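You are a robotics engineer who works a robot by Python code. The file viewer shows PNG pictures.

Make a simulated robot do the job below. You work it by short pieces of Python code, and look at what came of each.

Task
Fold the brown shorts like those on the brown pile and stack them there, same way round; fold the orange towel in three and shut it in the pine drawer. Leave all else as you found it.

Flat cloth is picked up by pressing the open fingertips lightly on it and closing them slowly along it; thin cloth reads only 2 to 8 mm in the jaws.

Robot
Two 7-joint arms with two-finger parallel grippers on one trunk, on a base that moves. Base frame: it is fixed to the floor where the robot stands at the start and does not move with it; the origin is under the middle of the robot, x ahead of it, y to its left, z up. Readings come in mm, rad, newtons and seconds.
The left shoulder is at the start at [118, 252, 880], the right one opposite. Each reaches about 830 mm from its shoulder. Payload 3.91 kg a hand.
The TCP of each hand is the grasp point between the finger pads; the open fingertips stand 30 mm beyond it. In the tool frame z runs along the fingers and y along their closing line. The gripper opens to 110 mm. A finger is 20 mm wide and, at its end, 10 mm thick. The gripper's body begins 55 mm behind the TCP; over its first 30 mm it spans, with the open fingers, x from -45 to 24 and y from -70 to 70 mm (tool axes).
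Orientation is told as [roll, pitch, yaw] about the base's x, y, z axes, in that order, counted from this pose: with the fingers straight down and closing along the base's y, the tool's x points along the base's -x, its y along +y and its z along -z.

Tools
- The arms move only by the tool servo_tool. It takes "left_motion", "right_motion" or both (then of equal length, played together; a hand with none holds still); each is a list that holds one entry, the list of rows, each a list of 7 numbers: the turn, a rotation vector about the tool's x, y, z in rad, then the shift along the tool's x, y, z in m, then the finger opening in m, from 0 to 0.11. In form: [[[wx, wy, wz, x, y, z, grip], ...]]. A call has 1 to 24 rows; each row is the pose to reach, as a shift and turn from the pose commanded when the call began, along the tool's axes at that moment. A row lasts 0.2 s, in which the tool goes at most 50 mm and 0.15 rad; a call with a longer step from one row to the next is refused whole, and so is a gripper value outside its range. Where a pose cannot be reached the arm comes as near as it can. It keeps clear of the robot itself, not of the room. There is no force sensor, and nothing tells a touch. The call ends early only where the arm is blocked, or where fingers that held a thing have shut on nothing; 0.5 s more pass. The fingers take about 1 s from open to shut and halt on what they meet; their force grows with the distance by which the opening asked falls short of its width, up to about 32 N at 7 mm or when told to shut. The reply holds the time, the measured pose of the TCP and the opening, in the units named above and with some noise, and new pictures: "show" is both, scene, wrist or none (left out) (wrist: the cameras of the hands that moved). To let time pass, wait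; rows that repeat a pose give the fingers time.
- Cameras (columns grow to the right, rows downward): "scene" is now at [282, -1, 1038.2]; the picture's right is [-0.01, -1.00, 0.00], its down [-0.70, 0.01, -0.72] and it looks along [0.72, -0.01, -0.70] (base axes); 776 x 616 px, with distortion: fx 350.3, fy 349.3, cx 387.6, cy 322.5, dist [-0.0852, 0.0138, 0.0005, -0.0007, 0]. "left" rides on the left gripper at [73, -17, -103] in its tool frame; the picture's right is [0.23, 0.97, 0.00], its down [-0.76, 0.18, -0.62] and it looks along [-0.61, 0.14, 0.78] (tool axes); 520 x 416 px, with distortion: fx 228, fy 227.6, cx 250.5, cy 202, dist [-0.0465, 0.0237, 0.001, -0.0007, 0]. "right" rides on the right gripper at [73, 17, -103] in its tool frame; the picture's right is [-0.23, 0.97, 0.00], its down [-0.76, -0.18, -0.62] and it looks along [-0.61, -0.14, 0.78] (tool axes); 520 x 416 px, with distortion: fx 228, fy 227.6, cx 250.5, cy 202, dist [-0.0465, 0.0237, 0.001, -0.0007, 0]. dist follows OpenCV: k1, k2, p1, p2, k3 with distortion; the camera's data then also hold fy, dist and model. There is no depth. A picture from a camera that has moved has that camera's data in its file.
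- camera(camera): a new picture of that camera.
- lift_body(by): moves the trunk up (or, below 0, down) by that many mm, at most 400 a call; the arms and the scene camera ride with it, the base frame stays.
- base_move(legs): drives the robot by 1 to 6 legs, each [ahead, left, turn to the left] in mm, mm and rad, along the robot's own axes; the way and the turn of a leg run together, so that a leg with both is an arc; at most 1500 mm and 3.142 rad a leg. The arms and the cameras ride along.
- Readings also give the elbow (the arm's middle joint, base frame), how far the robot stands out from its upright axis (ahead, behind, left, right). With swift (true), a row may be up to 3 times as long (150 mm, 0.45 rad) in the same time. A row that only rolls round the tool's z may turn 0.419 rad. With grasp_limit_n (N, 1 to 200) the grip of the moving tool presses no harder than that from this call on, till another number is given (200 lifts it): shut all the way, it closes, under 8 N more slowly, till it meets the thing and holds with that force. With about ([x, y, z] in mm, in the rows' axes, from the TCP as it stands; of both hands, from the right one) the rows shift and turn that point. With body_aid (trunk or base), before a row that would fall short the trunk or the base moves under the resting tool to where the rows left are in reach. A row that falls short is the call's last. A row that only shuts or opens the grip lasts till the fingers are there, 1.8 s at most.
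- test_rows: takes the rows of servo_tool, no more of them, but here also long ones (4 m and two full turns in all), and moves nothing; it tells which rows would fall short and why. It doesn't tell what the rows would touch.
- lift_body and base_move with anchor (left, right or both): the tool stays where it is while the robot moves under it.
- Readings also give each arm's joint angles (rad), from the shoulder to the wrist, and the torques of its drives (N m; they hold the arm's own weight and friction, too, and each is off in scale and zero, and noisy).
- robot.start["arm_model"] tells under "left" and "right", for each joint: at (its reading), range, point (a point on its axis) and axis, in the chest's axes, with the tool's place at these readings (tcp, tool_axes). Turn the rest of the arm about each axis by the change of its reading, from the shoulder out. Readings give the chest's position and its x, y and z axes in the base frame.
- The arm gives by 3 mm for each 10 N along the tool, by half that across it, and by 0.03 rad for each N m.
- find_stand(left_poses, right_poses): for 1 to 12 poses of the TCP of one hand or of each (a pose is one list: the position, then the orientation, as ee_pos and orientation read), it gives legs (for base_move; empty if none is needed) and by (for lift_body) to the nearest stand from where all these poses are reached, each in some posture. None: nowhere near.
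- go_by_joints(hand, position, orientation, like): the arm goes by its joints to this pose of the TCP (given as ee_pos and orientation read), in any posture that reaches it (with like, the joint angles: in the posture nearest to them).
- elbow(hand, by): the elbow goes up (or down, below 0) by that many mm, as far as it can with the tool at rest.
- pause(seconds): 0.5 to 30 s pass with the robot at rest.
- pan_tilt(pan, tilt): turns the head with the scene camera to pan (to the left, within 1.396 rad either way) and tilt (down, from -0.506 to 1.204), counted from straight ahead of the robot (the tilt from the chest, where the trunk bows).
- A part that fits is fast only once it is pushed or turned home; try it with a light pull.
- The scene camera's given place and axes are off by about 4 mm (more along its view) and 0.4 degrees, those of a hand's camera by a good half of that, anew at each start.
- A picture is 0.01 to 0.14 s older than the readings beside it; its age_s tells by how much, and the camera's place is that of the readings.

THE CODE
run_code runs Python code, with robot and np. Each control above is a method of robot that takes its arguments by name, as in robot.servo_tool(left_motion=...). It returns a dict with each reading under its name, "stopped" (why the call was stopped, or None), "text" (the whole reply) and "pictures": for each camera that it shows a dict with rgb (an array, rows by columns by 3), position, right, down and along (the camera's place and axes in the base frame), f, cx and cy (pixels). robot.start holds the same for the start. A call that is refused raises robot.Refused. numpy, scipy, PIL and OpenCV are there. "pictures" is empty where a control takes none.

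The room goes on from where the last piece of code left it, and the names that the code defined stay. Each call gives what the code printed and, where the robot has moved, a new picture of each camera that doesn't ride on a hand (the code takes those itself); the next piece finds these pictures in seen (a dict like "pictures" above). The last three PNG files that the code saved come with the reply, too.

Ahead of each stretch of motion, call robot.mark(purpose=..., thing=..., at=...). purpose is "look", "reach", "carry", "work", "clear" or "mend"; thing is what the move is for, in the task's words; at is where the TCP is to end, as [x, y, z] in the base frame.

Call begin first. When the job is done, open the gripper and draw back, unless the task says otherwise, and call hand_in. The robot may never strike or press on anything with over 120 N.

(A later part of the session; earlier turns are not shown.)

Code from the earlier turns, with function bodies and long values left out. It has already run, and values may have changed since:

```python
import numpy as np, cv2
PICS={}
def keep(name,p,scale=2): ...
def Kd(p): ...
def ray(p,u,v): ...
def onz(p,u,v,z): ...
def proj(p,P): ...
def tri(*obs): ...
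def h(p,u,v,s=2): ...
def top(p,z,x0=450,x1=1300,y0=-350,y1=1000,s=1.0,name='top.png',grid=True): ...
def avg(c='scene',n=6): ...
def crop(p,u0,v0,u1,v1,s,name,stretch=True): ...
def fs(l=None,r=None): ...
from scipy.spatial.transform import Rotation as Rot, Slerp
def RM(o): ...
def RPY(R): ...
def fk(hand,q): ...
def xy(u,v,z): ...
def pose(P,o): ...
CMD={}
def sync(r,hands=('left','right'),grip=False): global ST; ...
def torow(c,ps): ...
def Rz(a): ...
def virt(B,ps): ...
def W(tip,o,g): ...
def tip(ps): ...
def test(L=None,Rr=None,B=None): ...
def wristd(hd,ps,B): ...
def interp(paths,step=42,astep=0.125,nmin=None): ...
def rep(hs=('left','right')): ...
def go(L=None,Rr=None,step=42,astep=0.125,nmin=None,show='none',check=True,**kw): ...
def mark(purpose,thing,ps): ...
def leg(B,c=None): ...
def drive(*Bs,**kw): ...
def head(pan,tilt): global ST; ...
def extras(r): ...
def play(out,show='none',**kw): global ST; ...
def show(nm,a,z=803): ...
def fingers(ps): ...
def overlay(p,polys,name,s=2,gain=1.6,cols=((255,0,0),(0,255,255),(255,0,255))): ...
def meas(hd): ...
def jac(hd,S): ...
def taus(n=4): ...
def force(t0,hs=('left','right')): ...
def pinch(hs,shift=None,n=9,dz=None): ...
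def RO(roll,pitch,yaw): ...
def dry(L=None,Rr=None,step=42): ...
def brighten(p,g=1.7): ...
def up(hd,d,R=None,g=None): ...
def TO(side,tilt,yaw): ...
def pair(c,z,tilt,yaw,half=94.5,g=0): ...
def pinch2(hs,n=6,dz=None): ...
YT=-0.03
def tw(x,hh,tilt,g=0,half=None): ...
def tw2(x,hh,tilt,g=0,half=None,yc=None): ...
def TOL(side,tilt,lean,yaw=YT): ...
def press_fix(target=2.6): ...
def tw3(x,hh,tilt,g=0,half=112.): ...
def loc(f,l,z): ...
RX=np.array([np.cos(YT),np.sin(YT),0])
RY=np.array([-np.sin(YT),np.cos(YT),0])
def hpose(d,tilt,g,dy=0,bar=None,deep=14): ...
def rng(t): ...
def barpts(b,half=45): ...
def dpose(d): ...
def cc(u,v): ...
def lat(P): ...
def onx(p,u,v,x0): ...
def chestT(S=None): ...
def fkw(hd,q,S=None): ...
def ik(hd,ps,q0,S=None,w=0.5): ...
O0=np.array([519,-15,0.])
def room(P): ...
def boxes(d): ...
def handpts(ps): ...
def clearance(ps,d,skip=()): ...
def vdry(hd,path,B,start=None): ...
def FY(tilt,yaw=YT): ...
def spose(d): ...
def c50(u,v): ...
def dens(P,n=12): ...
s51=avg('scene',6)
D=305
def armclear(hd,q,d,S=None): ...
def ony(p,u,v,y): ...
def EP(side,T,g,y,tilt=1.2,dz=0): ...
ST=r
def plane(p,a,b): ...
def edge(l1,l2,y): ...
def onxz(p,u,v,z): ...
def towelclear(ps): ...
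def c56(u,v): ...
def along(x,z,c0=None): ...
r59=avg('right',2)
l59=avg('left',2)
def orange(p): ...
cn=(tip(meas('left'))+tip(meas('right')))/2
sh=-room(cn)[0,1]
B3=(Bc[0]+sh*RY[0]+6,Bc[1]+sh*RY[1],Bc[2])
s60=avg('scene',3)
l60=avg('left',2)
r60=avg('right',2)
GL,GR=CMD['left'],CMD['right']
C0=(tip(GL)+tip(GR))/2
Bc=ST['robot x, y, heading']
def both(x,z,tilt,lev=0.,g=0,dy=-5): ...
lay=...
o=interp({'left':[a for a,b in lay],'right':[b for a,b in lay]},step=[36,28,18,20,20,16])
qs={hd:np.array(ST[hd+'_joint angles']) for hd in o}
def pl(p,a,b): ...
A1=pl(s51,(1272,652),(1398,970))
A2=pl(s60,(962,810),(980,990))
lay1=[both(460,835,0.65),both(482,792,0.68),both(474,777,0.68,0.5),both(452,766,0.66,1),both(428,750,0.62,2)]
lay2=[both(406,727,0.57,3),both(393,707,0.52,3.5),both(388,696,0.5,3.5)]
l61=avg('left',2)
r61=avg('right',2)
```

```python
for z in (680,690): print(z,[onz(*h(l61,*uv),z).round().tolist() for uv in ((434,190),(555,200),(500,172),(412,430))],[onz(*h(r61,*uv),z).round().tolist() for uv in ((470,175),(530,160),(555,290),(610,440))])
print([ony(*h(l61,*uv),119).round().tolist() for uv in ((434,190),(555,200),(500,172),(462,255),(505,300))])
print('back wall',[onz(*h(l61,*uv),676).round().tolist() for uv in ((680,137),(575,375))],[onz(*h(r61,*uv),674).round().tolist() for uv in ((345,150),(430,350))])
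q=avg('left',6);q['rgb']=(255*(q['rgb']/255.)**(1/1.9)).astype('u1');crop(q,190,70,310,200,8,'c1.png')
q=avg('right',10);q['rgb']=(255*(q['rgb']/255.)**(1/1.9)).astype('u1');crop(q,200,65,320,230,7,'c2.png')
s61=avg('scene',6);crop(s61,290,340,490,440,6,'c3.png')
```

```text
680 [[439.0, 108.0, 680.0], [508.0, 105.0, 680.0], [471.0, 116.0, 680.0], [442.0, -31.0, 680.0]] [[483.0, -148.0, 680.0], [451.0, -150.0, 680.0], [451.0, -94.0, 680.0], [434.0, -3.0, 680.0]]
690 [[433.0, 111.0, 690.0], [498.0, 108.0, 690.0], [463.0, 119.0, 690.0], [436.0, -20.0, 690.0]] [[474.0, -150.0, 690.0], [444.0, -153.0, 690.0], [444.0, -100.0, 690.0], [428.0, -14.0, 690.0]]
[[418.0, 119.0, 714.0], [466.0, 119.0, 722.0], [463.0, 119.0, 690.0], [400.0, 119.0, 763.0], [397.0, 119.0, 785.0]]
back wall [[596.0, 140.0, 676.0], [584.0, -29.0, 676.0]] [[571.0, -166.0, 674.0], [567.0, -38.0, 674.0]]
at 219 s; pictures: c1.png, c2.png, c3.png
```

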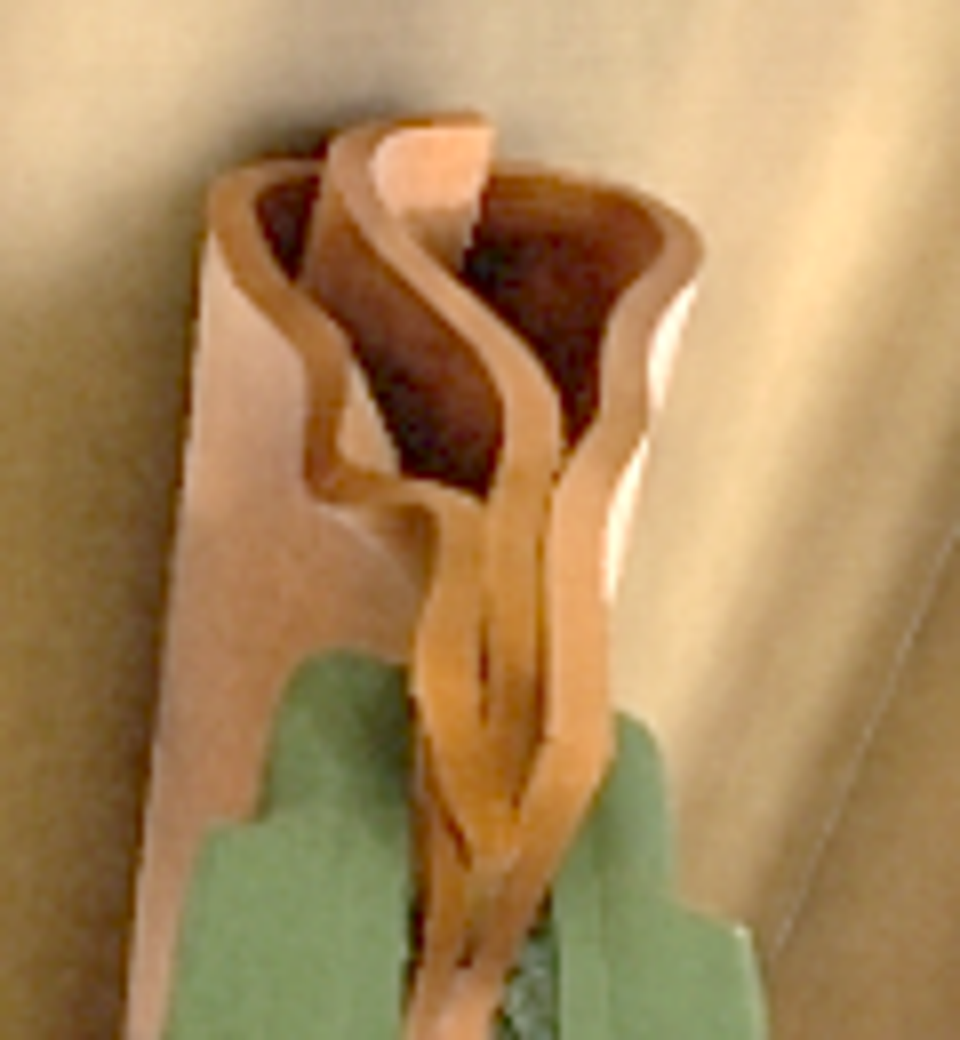

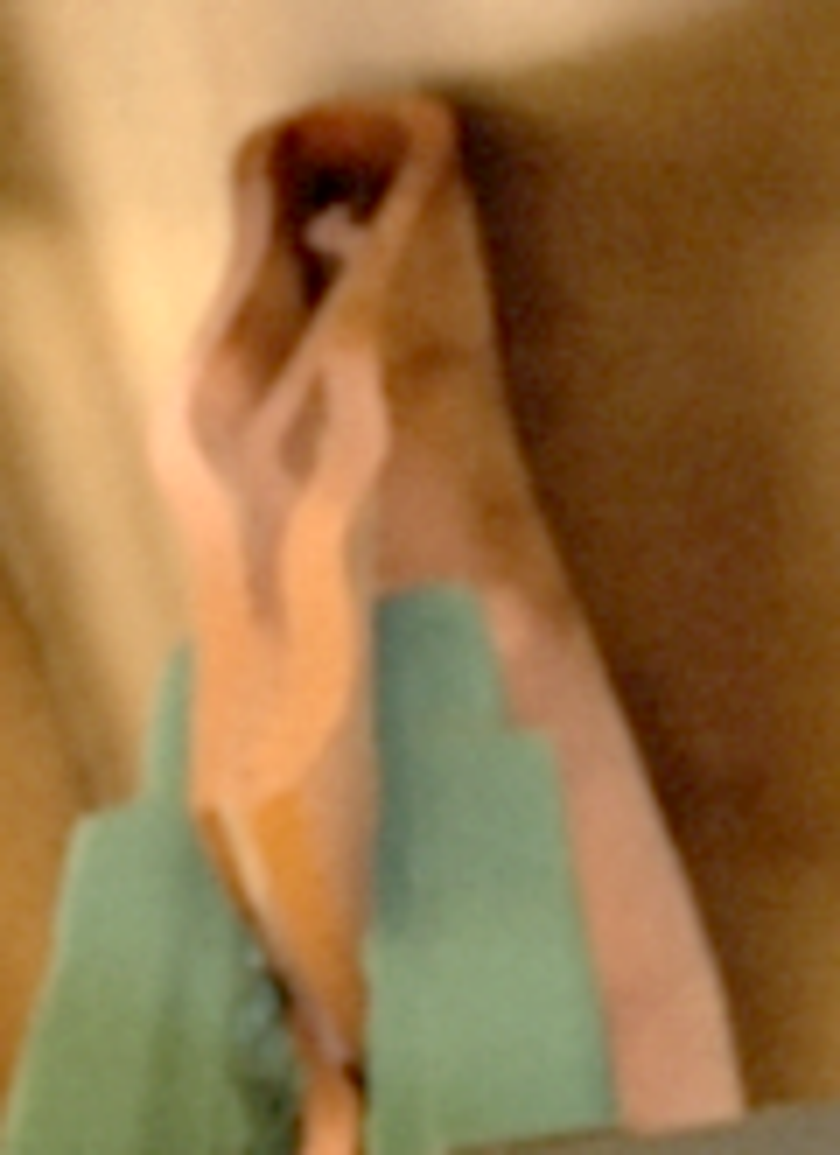

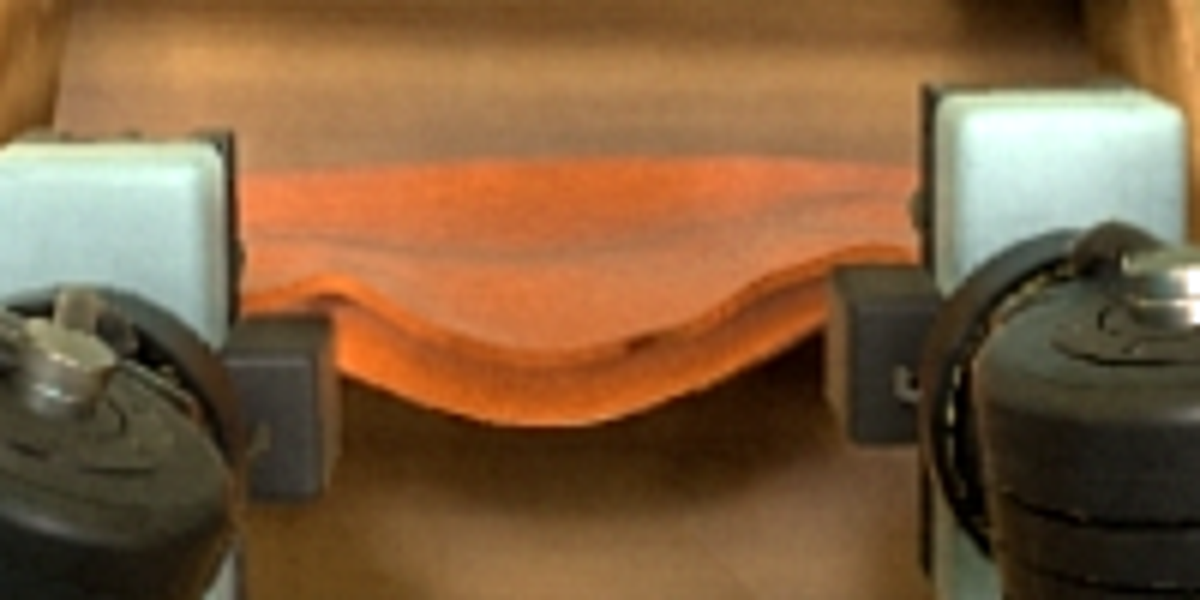

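```python
def cl2(ps):
    P=room(handpts(ps));a,b=boxes(D)['front'];
    p,R,g=ps;E=np.array([(x,70*s,z) for x in(-24,24) for s in(1,-1) for z in np.arange(-55,-116,-5)]);P=np.r_[P,room(p+E@R.T)]
    return round(float(np.linalg.norm(np.maximum(np.maximum(np.array(a)-P,P-np.array(b)),0),axis=1).min()))
for tl in (0.5,0.42,0.35,0.28):
    print(tl,[(x,[cl2(k) for k in both(x,696,tl,3.5)]) for x in (375,365,355,345)])
r_=avg('right',4)
print('inner face of front',[onz(*h(PICS['r60'],*uv),674).round().tolist() for uv in ((965,510),)])
overlay(r61,[[np.array([O0+RX*(-305+19)+RY*y+[0,0,z] for y,z in((-160,674),(160,674),(160,771),(-160,771))])]],'c1.png',gain=1.9)
overlay(PICS['r60'],[[dens(np.array([O0+RX*(-305+19)+RY*y+[0,0,z] for y,z in((-160,674),(166,674),(166,771),(-160,771))]))]],'c2.png',gain=1.9)
```

```text
0.5 [(375, [15, 20]), (365, [7, 11]), (355, [0, 2]), (345, [0, 0])]
0.42 [(375, [26, 30]), (365, [17, 21]), (355, [8, 12]), (345, [0, 3])]
0.35 [(375, [35, 38]), (365, [26, 29]), (355, [16, 20]), (345, [7, 10])]
0.28 [(375, [44, 46]), (365, [34, 37]), (355, [24, 27]), (345, [15, 18])]
inner face of front [[251.0, 149.0, 674.0]]
at 219 s; pictures: c1.png, c2.png
```

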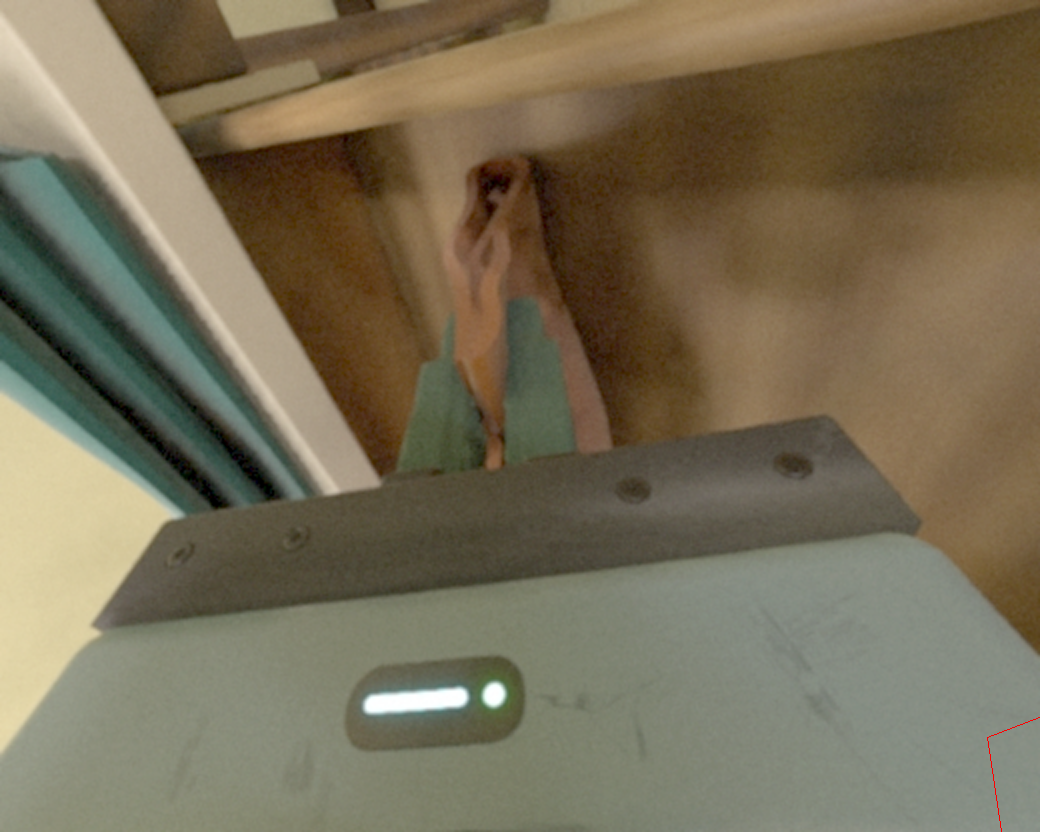

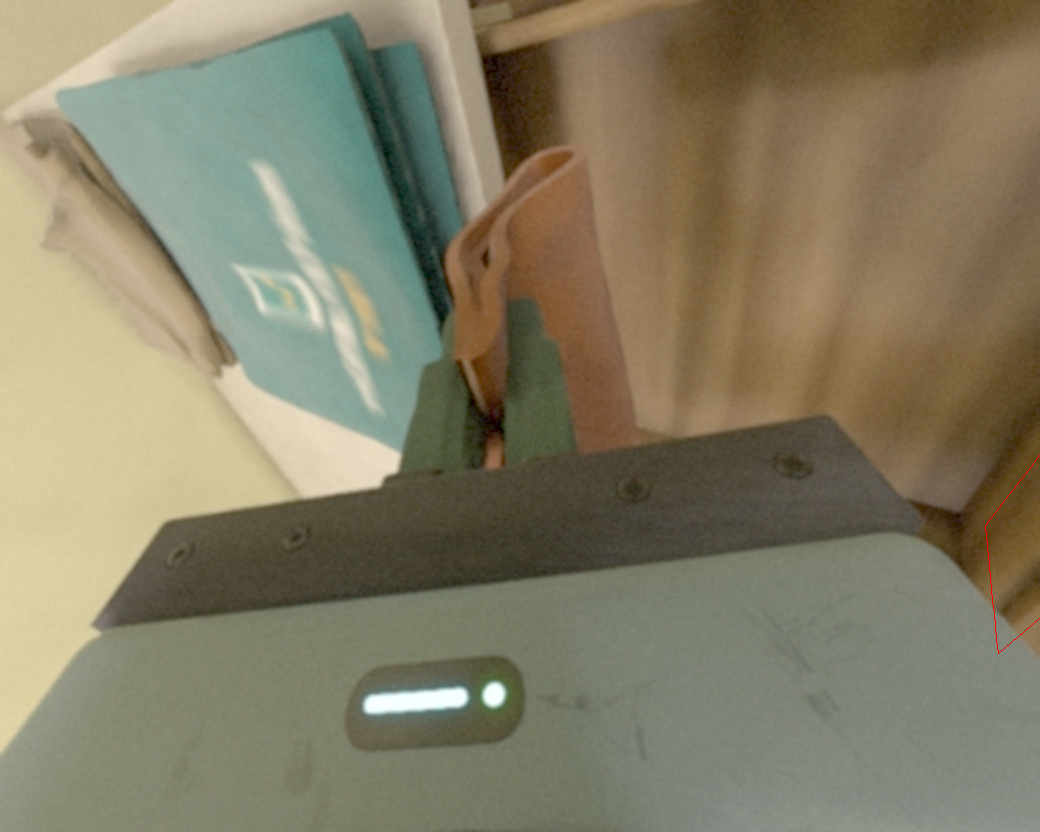

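```python
lay2=[both(402,743,0.56,2.5),both(380,728,0.46,3),both(367,710,0.38,3.5),both(362,697,0.33,3.5)]
print([(cl2(a),cl2(b)) for a,b in lay2])
mark('carry','orange towel',lay2[-1][1])
go([a for a,b in lay2],[b for a,b in lay2],step=[18,18,16,12])
def hpics(tag,gain=1.9):
    for hd in('left','right'):
        p=avg(hd,5);PICS[hd[0]+tag]=p;q=dict(p);q['rgb']=(255*(p['rgb']/255.)**(1/gain)).astype('u1');crop(q,110,20,410,270,4,hd[0]+tag+'.png')
hpics('62')
s62=avg('scene',6);PICS['s62']=s62;crop(s62,250,330,530,505,5,'c3.png')
```

```text
[(56, 59), (40, 43), (29, 33), (26, 29)]
t 220.4 left tip [362.   89.3 700.6] err [-0.1 -1.  -0.4] rpy [ 0.335  0.004 -1.6  ] grip 8.5 elbow [376.0, 374.0, 996.0] q [1.719, 0.49, -2.009, 2.26, 0.614, -1.468, 0.4] tau [13.37, 0.1, 5.93, 2.13, -0.11, -0.27, -0.01]
t 220.4 right tip [ 361.4 -111.4  693.2] err [-0.3 -0.7  0.2] rpy [-0.332  0.     1.55 ] grip 8.1 elbow [303.0, -417.0, 932.9] q [1.428, 0.576, -1.719, 2.234, 0.51, -1.58, 0.141] tau [10.89, -0.09, 5.73, 3.64, -0.19, -0.02, -0.15]
at 221 s; pictures: scene, l62.png, r62.png, c3.png
```

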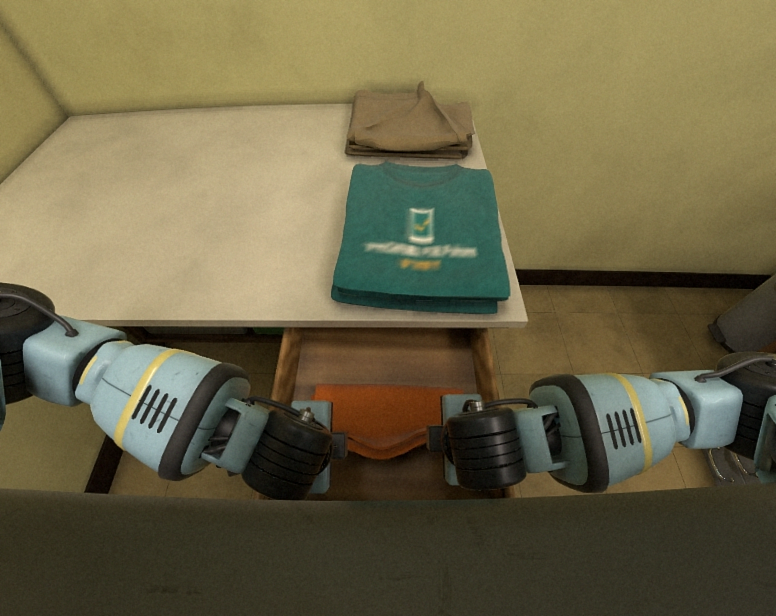

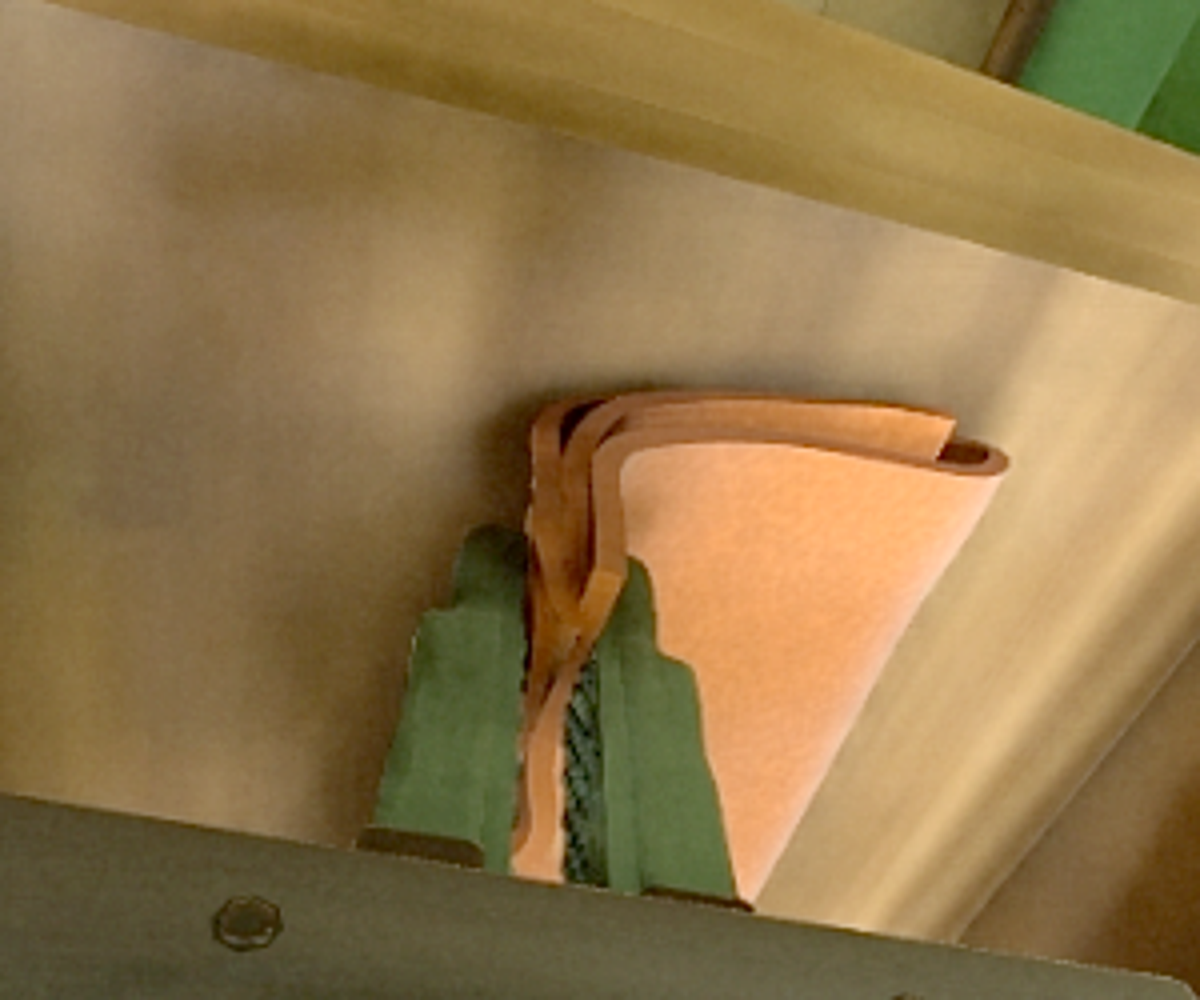

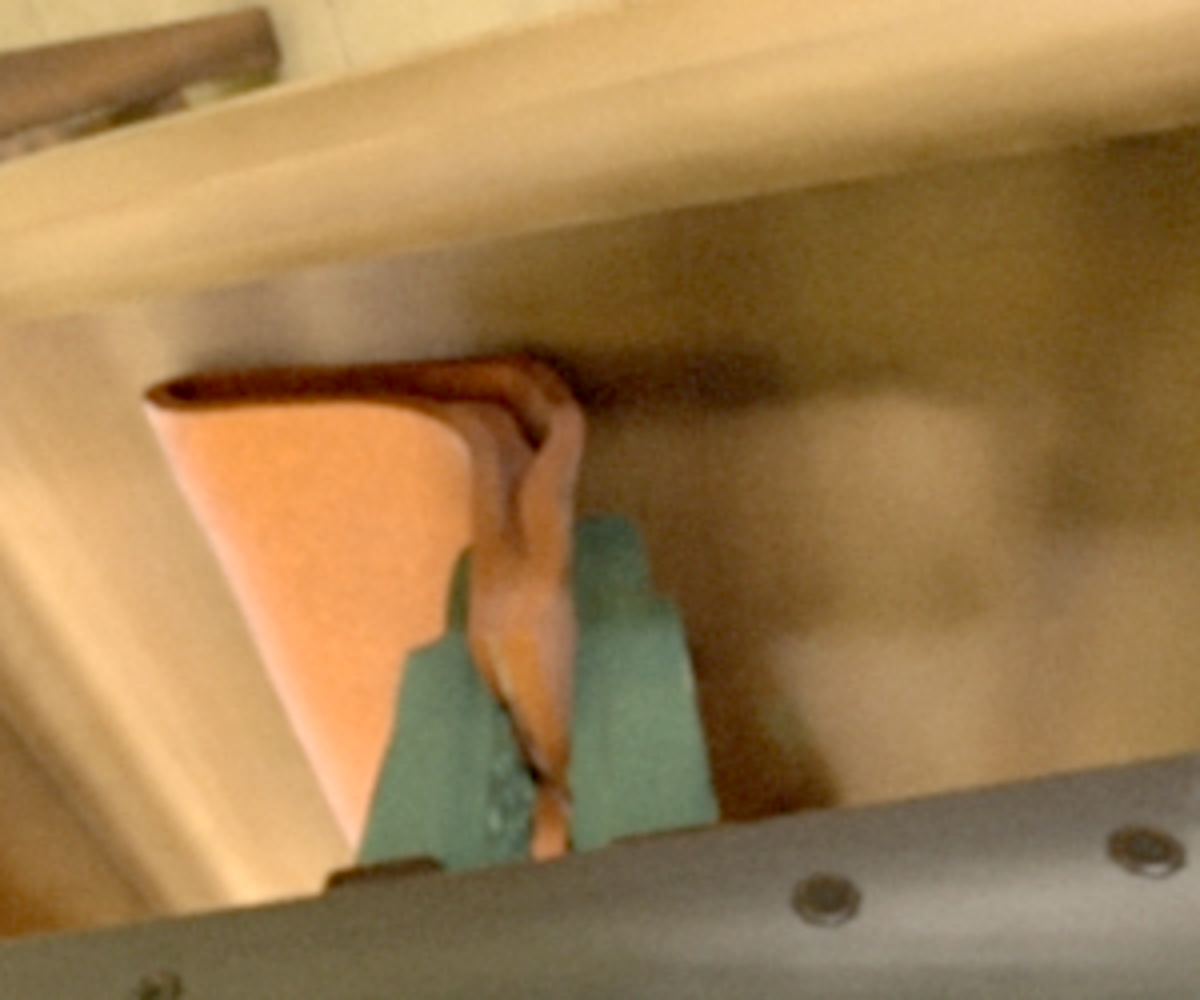

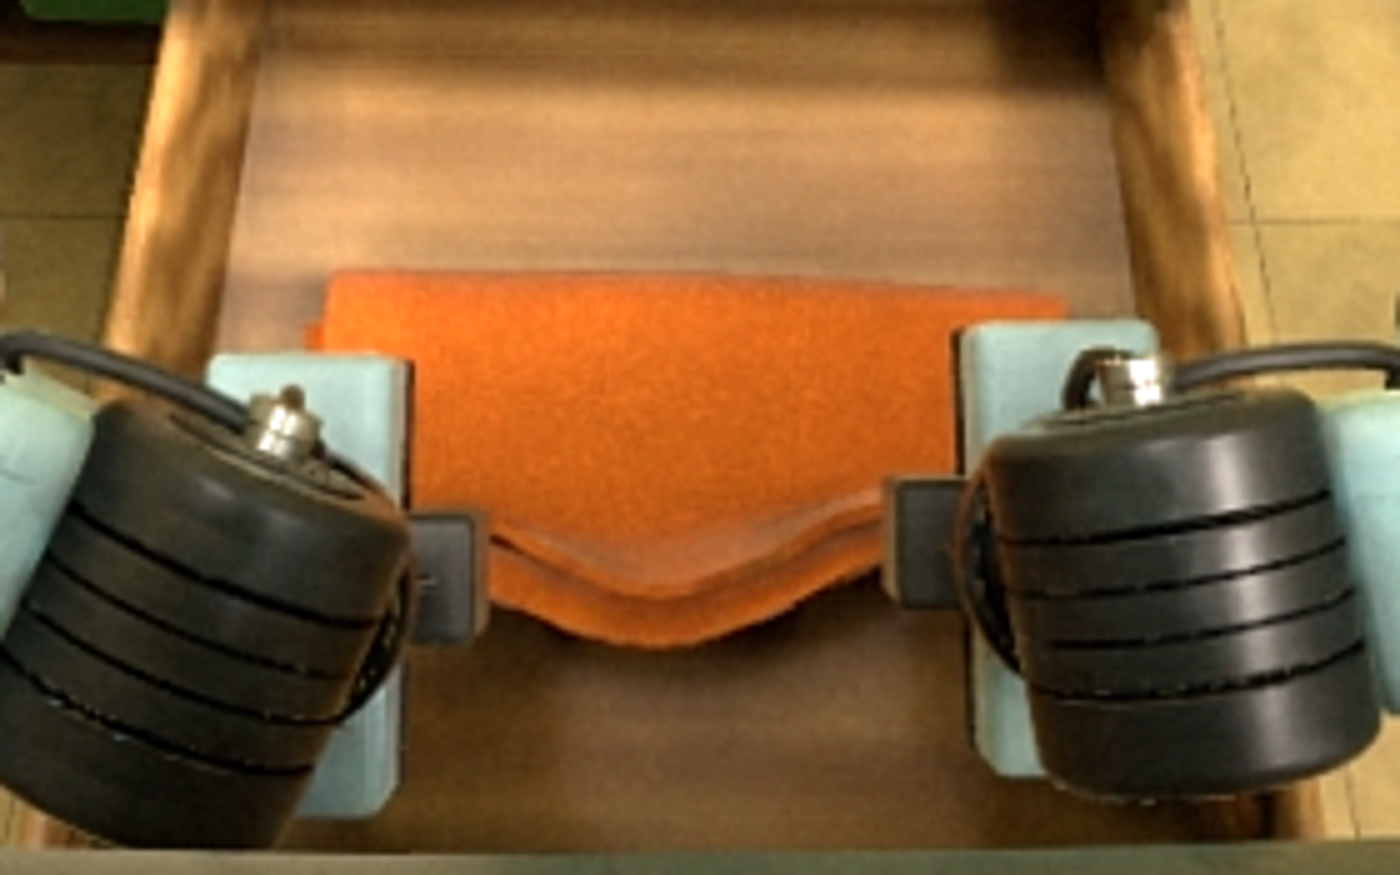

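```python
rel=[both(x,z,tl,3.5,g) for x,z,tl,g in [(361,698,0.33,22),(358,702,0.32,42),(354,708,0.3,62),(351,718,0.29,78),(350,736,0.28,84),(356,762,0.28,84),(368,785,0.3,84)]]
print([(cl2(a),cl2(b),clearance(b,D)) for a,b in rel])
t=test([a for a,b in rel],[b for a,b in rel]);print(t)
if 'every row' in t:
    mark('clear','orange towel',rel[-1][1])
    play({'left':[a for a,b in rel],'right':[b for a,b in rel]})
    hpics('63')
    s63=avg('scene',6);PICS['s63']=s63;crop(s63,250,330,530,505,5,'c3.png')
```

```text
[(25, 28, (13, 'floor')), (25, 28, (14, 'floor')), (25, 28, (18, 'floor')), (26, 28, (26, 'floor')), (38, 36, (36, 'front')), (56, 58, (55, 'wr')), (76, 77, (55, 'wr'))]
every row is in reach
t 222.4 left tip [368.7  88.7 789.3] err [ 0.4 -1.5  0.2] rpy [ 0.306  0.005 -1.601] grip 84.0 elbow [389.2, 382.2, 1049.1] q [1.883, 0.522, -1.848, 2.395, 0.899, -1.559, 0.368] tau [13.06, -0.71, 6.1, 1.71, -0.34, -0.46, -0.01]
t 222.4 right tip [ 367.7 -111.6  780.9] err [ 0.2 -0.9 -0. ] rpy [-0.3   -0.005  1.551] grip 84.4 elbow [325.0, -418.1, 967.0] q [1.548, 0.579, -1.548, 2.375, 0.771, -1.738, 0.134] tau [11.52, -0.49, 5.92, 2.99, -0.5, -0.19, -0.04]
at 222 s; pictures: scene, l63.png, r63.png, c3.png
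```

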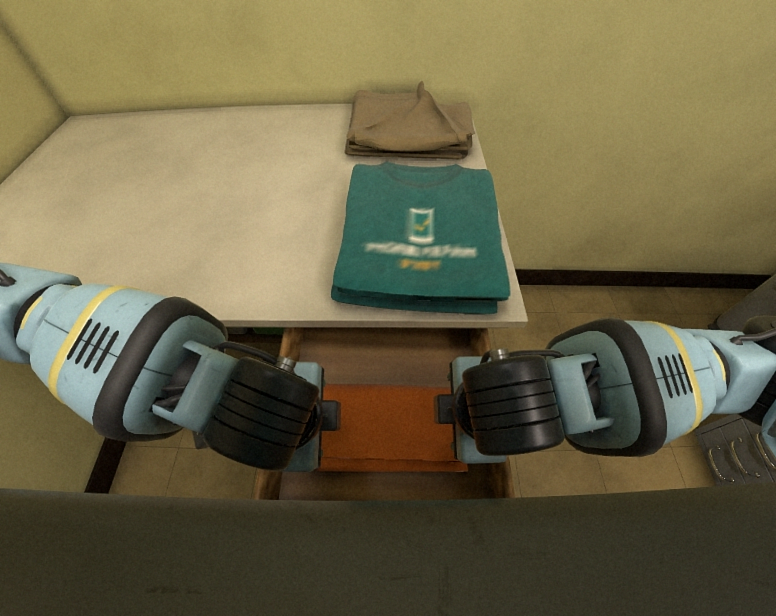

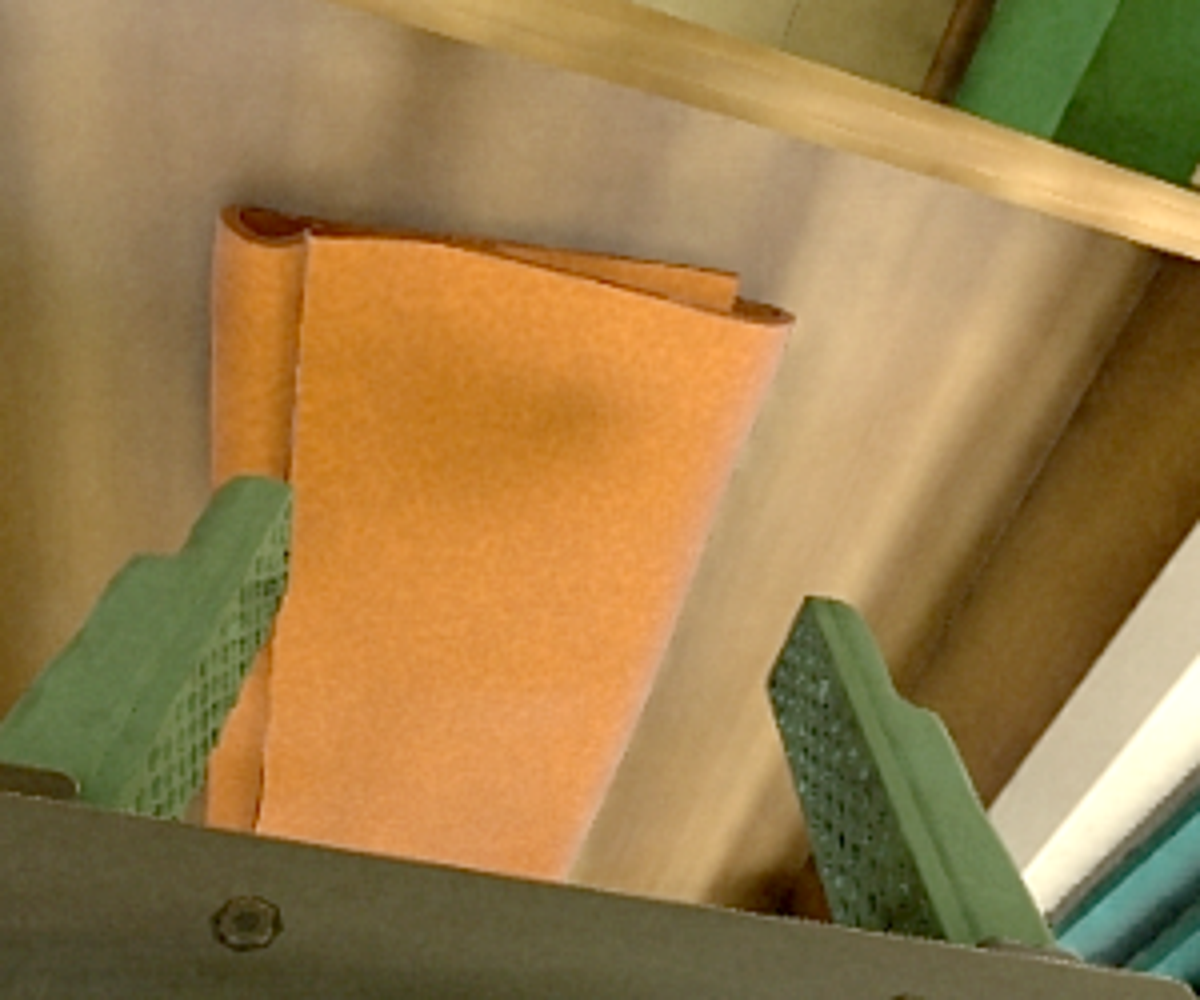

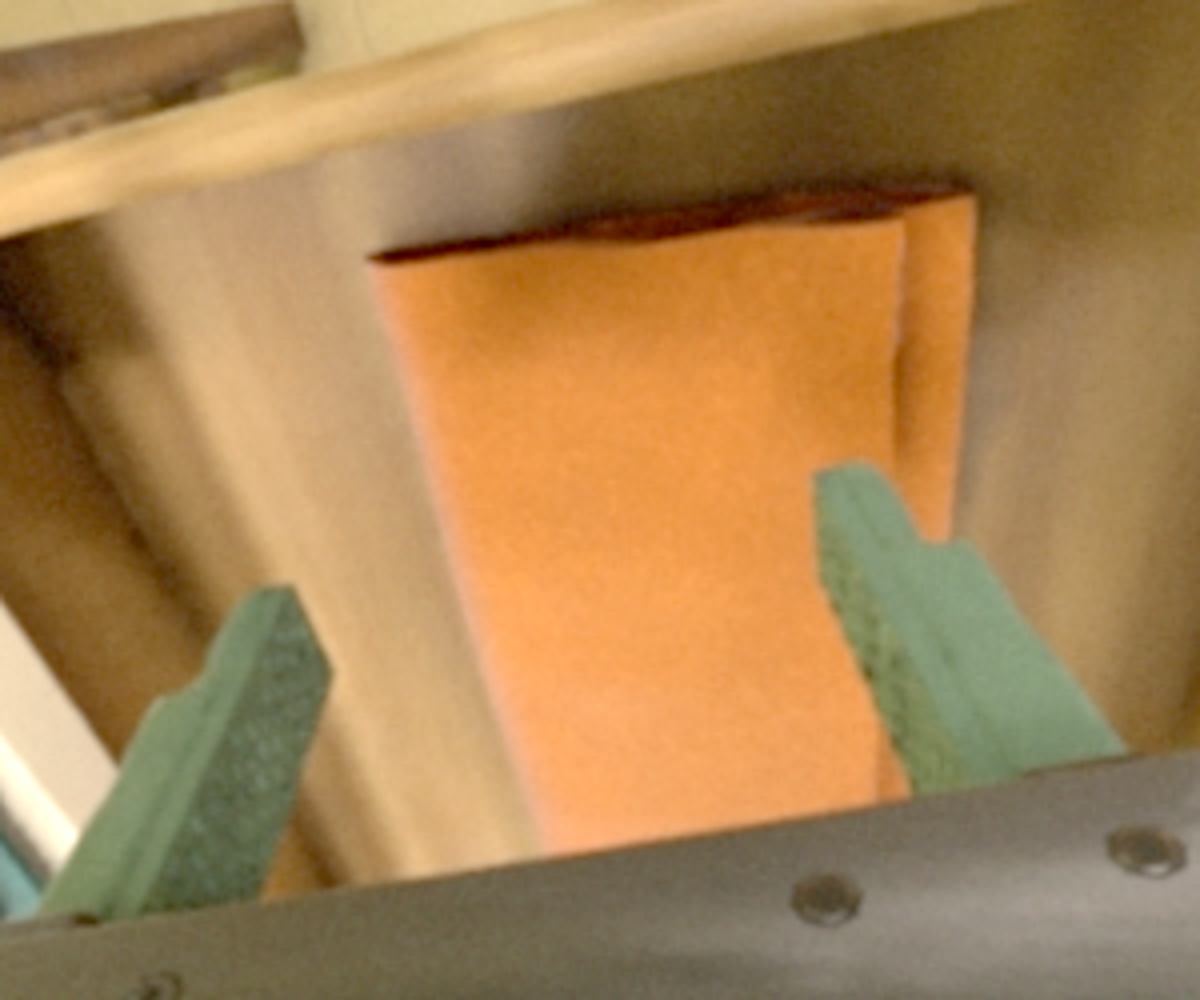

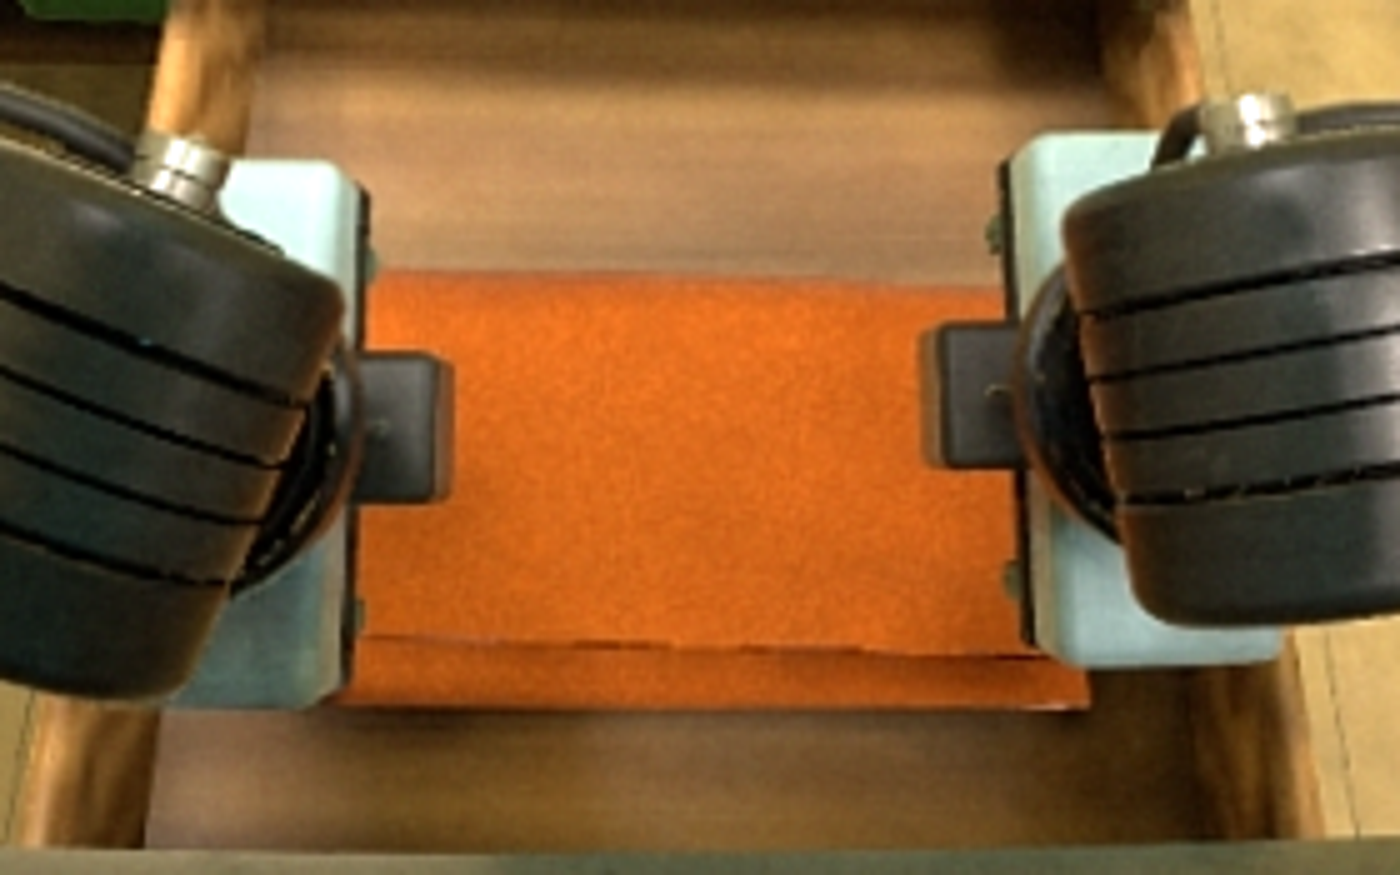

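```python
for uv in [(215,215),(793,318)]: print(onz(PICS['l63'],110+uv[0]/4,20+uv[1]/4,684).round())
for uv in [(975,195),(370,260)]: print(onz(PICS['r63'],110+uv[0]/4,20+uv[1]/4,682).round())
def fpose(d,lat_,z,tilt,yaw,gap=0):
    "closed fingers whose foremost corner is gap in front of the drawer front drawn out by d"
    R=TO(-1,tilt,yaw);ext=10*abs(R[:,0]@RX)+10*abs(R[:,1]@RX)
    return W(O0+(-d-gap-ext)*RX+lat_*RY+[0,0,z],R,0)
ra=[W((380,-205,792),TO(-1,0.5,0.55),40),W((305,-240,752),TO(-1,0.92,0.8),0),W((192,-222,728),TO(-1,1.15,0.75),0),fpose(305,-135,724,1.15,0.55,12)]
la=[W((400,130,830),TO(1,0.3,YT),60),W((435,190,885),TO(1,0.3,YT),30),W((445,210,905),TO(1,0.3,YT),20),W((446,211,906),TO(1,0.3,YT),20)]
pu=[fpose(d,-135,724,1.15,0.55-0.3*(305-d)/305) for d in (305,230,150,75,0)]
o=interp({'left':la,'right':ra},astep=0.14)
q=np.array(ST['right_joint angles'])
for b in o['right']:
    q,e=ik('right',b,q);print(tip(b).round(),wristd('right',b,Bc),clearance(b,D),armclear('right',q,D),q.round(2),round(e,1))
for b,d in zip(pu,(305,230,150,75,0)):
    q,e=ik('right',b,q);print(tip(b).round(),wristd('right',b,Bc),clearance(b,d,('front',)),armclear('right',q,d),q.round(2),round(e,1))
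print(min(clearance(a,D) for a in o['left']),min(wristd('left',a,Bc) for a in o['left']))
print(len(o['right']),test(o['left']+[o['left'][-1]]*5,o['right']+pu))
```

```text
[317. 115. 684.]
[465. 110. 684.]
[ 302. -137.  682.]
[ 440. -150.  682.]
[ 373. -134.  786.] 279 (29, 'wr') (168, 'wr', [309.0, -452.0, 982.0]) [ 1.57  0.7  -1.56  2.43  0.74 -1.64 -0.  ] 0.0
[ 376. -155.  789.] 266 (11, 'wr') (169, 'wr', [287.0, -483.0, 997.0]) [ 1.58  0.82 -1.58  2.48  0.7  -1.53 -0.15] 0.0
[ 379. -174.  790.] 257 (13, 'wr') (168, 'wr', [258.0, -510.0, 1003.0]) [ 1.54  0.94 -1.55  2.5   0.68 -1.42 -0.33] 1.7
[ 380. -190.  791.] 252 (16, 'wr') (168, 'wr', [221.0, -531.0, 998.0]) [ 1.4   1.04 -1.4   2.5   0.68 -1.32 -0.56] 5.9
[ 380. -204.  792.] 251 (27, 'wr') (172, 'wr', [186.0, -547.0, 999.0]) [ 1.25  1.13 -1.25  2.5   0.7  -1.21 -0.77] 6.5
[ 375. -216.  789.] 249 (34, 'wr') (166, 'front', [140.0, -562.0, 1003.0]) [ 0.99  1.24 -1.05  2.5   0.65 -1.   -0.92] 9.0
[ 358. -228.  778.] 250 (37, 'wr') (156, 'front', [101.0, -576.0, 1028.0]) [ 0.7   1.36 -0.91  2.5   0.49 -0.72 -0.94] 7.7
[ 335. -237.  765.] 259 (39, 'wr') (151, 'front', [84.0, -583.0, 1058.0]) [ 0.53  1.47 -0.93  2.5   0.11 -0.49 -0.71] 0.1
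[ 309. -240.  753.] 274 (44, 'wr') (150, 'front', [77.0, -586.0, 1072.0]) [ 0.37  1.53 -0.94  2.45 -0.52 -0.33 -0.23] 0.0
[ 277. -238.  745.] 281 (44, 'wr') (150, 'front', [70.0, -585.0, 1072.0]) [ 0.25  1.53 -1.    2.43 -1.12 -0.4   0.23] 0.0
[ 235. -234.  736.] 291 (35, 'front') (161, 'front', [60.0, -584.0, 1062.0]) [ 0.15  1.5  -1.1   2.39 -1.5  -0.55  0.45] 0.0
[ 200. -227.  729.] 307 (31, 'front') (176, 'front', [46.0, -580.0, 1046.0]) [ 0.07  1.44 -1.17  2.34 -1.73 -0.67  0.55] 0.0
[ 191. -216.  727.] 313 (28, 'front') (175, 'front', [34.0, -574.0, 1027.0]) [ 0.04  1.38 -1.19  2.31 -1.76 -0.73  0.52] 0.0
[ 189. -185.  725.] 307 (11, 'front') (157, 'front', [12.0, -558.0, 989.0]) [ 0.02  1.24 -1.2   2.34 -1.62 -0.77  0.3 ] 0.0
[ 189. -140.  724.] 305 (12, 'front') (141, 'front', [-17.0, -525.0, 940.0]) [ 0.    1.04 -1.22  2.34 -1.49 -0.82  0.06] 0.0
[ 201. -141.  724.] 303 (21, 'wr') (130, 'front', [-12.0, -525.0, 938.0]) [ 0.03  1.04 -1.2   2.35 -1.44 -0.8   0.04] 0.0
[ 277. -143.  724.] 301 (21, 'wr') (133, 'front', [15.0, -515.0, 914.0]) [ 0.19  0.99 -1.13  2.36 -1.14 -0.79 -0.09] 0.0
[ 357. -145.  724.] 317 (22, 'wr') (136, 'front', [56.0, -499.0, 887.0]) [ 0.39  0.91 -1.09  2.3  -0.86 -0.81 -0.21] 0.0
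[ 433. -147.  724.] 346 (22, 'wr') (139, 'front', [99.0, -479.0, 868.0]) [ 0.57  0.82 -1.06  2.19 -0.65 -0.83 -0.28] 0.0
[ 508. -150.  724.] 388 (22, 'wr') (130, 'table', [145.0, -454.0, 856.0]) [ 0.73  0.71 -1.03  2.04 -0.5  -0.84 -0.33] 0.0
(49, 'wl') 282
15 right hand would fall short: row 4, 5, 6, 7, 8, 9, 10, 11, 12, 13, 14, 15, 16, 17, 18 (row 4: joint 4 at its end (1 is at the shoulder); short by 15.0 mm and 0.105 rad; another posture of the arm reaches the last pose; with body_aid the robot looks for a place from which the rows are in reach)
at 222 s; pictures: scene
```

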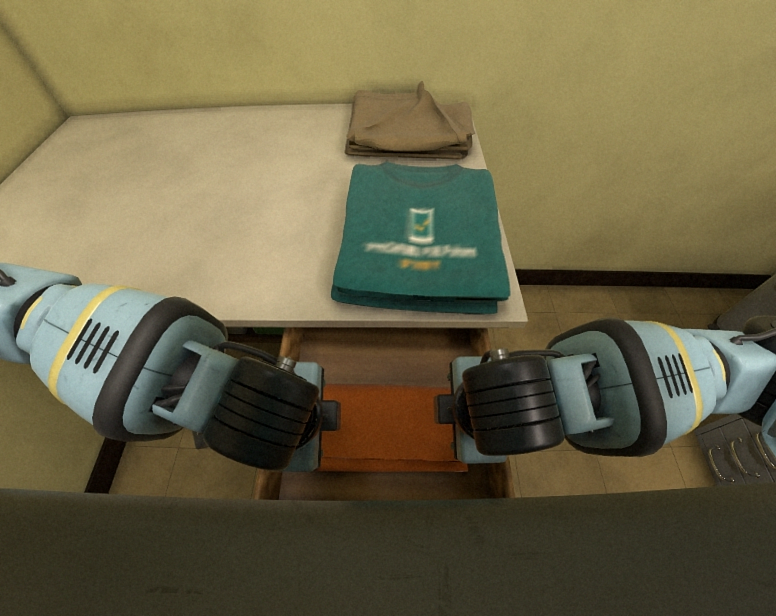

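```python
ra=[W((410,-200,798),TO(-1,0.45,0.5),30),W((345,-252,735),TO(-1,0.9,0.75),0),W((188,-228,720),TO(-1,1.15,0.7),0),fpose(305,-135,722,1.15,0.55,14)]
pu=[fpose(d,-135,722,1.15,0.55-0.3*(305-d)/305) for d in (305,230,150,75,0)]
o=interp({'left':la,'right':ra},astep=0.14)
q=np.array(ST['right_joint angles'])
for b in o['right']:
    q,e=ik('right',b,q);print(tip(b).round(),wristd('right',b,Bc),clearance(b,D),armclear('right',q,D),q.round(2),round(e,1))
print(len(o['right']),test(o['left']+[o['left'][-1]]*5,o['right']+pu))
print([onz(*h(PICS['s60'],*uv),z).round().tolist() for uv,z in (((1392,865),600),((1392,865),400),((1430,965),0),((1420,660),0))])
```

```text
[ 386. -133.  789.] 290 (31, 'wr') (172, 'wr', [312.0, -451.0, 986.0]) [ 1.59  0.69 -1.54  2.4   0.78 -1.63 -0.04] 0.0
[ 399. -154.  794.] 285 (18, 'wr') (176, 'wr', [293.0, -480.0, 1003.0]) [ 1.61  0.81 -1.54  2.41  0.78 -1.51 -0.21] 0.0
[ 406. -174.  797.] 281 (22, 'wr') (174, 'teal', [271.0, -506.0, 1017.0]) [ 1.63  0.92 -1.55  2.43  0.77 -1.39 -0.38] 0.0
[ 410. -191.  798.] 279 (25, 'wr') (172, 'teal', [246.0, -528.0, 1029.0]) [ 1.63  1.02 -1.56  2.44  0.78 -1.26 -0.54] 0.0
[ 410. -207.  797.] 275 (32, 'wr') (174, 'teal', [216.0, -547.0, 1039.0]) [ 1.62  1.14 -1.58  2.45  0.74 -1.11 -0.67] 0.0
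[ 401. -224.  784.] 272 (36, 'wr') (169, 'wr', [175.0, -565.0, 1046.0]) [ 1.53  1.27 -1.62  2.46  0.58 -0.9  -0.72] 0.0
[ 385. -239.  764.] 279 (39, 'wr') (153, 'front', [138.0, -576.0, 1054.0]) [ 1.42  1.37 -1.66  2.43  0.36 -0.65 -0.71] 0.0
[ 364. -250.  744.] 293 (50, 'wr') (145, 'front', [113.0, -581.0, 1059.0]) [ 1.26  1.44 -1.67  2.39 -0.01 -0.44 -0.53] 0.0
[ 342. -252.  734.] 305 (55, 'wr') (144, 'front', [98.0, -583.0, 1060.0]) [ 1.08  1.47 -1.62  2.34 -0.57 -0.33 -0.11] 0.0
[ 307. -250.  728.] 302 (54, 'wr') (142, 'front', [88.0, -584.0, 1061.0]) [ 0.96  1.49 -1.65  2.36 -1.04 -0.41  0.24] 0.0
[ 262. -246.  724.] 302 (52, 'wr') (151, 'front', [79.0, -583.0, 1058.0]) [ 0.85  1.49 -1.74  2.36 -1.37 -0.56  0.44] 0.0
[ 219. -240.  721.] 309 (41, 'front') (169, 'front', [74.0, -581.0, 1047.0]) [ 0.75  1.46 -1.82  2.33 -1.58 -0.73  0.52] 0.0
[ 192. -232.  720.] 320 (39, 'front') (183, 'front', [70.0, -578.0, 1032.0]) [ 0.68  1.41 -1.87  2.29 -1.7  -0.85  0.54] 0.0
[ 187. -219.  720.] 320 (32, 'front') (178, 'front', [70.0, -572.0, 1013.0]) [ 0.65  1.35 -1.88  2.29 -1.67 -0.92  0.48] 0.0
[ 187. -185.  720.] 311 (13, 'front') (159, 'front', [70.0, -557.0, 973.0]) [ 0.6   1.22 -1.87  2.32 -1.54 -1.01  0.3 ] 0.0
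[ 187. -140.  722.] 307 (14, 'front') (143, 'front', [67.0, -528.0, 923.0]) [ 0.55  1.05 -1.84  2.33 -1.42 -1.11  0.11] 0.0
16 every row is in reach
[[354.0, -632.0, 600.0], [398.0, -819.0, 400.0], [306.0, -1180.0, 0.0], [937.0, -1504.0, 0.0]]
at 222 s; pictures: scene
```

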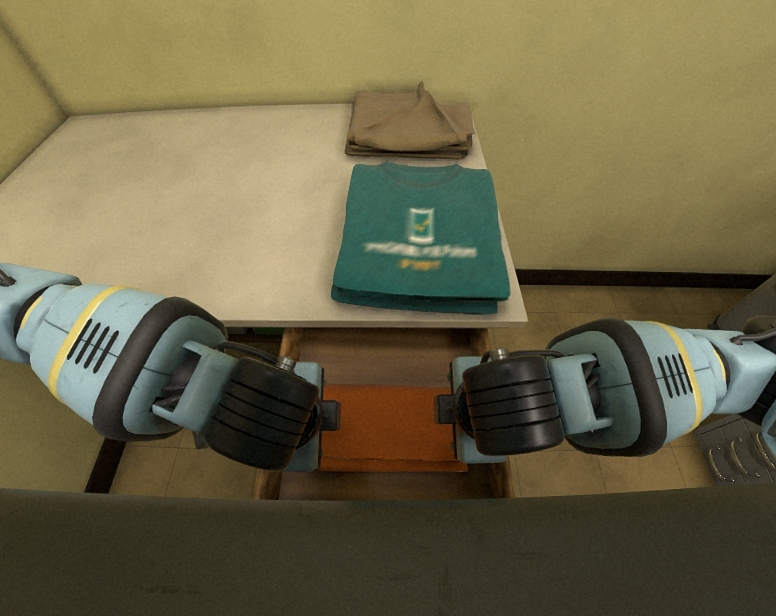

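```python
mark('reach','pine drawer',ra[-1])
play(o)
s64=avg('scene',6);PICS['s64']=s64;crop(s64,250,330,530,505,5,'c3.png')
r64=avg('right',3);PICS['r64']=r64
overlay(r64,[[dens(np.array([O0+RX*(-305)+RY*y+[0,0,z] for y,z in((-181,663),(60,663),(60,771),(-181,771))]))]],'r64.png',gain=1.9)
top(s64,684,260,560,-200,180,3,'top.png');
```

```text
t 226.3 left tip [446.1 210.6 905.8] err [ 0.1 -0.4 -0.2] rpy [ 0.3    0.    -1.604] grip 20.4 elbow [298.0, 510.1, 1131.0] q [2.168, 1.009, -1.67, 2.381, 1.297, -1.463, -0.183] tau [13.29, -0.44, 6.73, -1.3, -0.28, -0.21, -0.02]
t 226.3 right tip [ 186.9 -139.8  721.4] err [-0.3  0.3 -0.6] rpy [-1.148  0.007  2.124] grip 0.0 elbow [32.0, -528.8, 930.1] q [0.323, 1.066, -1.585, 2.332, -1.454, -0.99, 0.082] tau [-1.81, 6.62, -0.53, 6.0, -1.01, -0.08, -0.08]
at 226 s; pictures: scene, c3.png, r64.png, top.png
```

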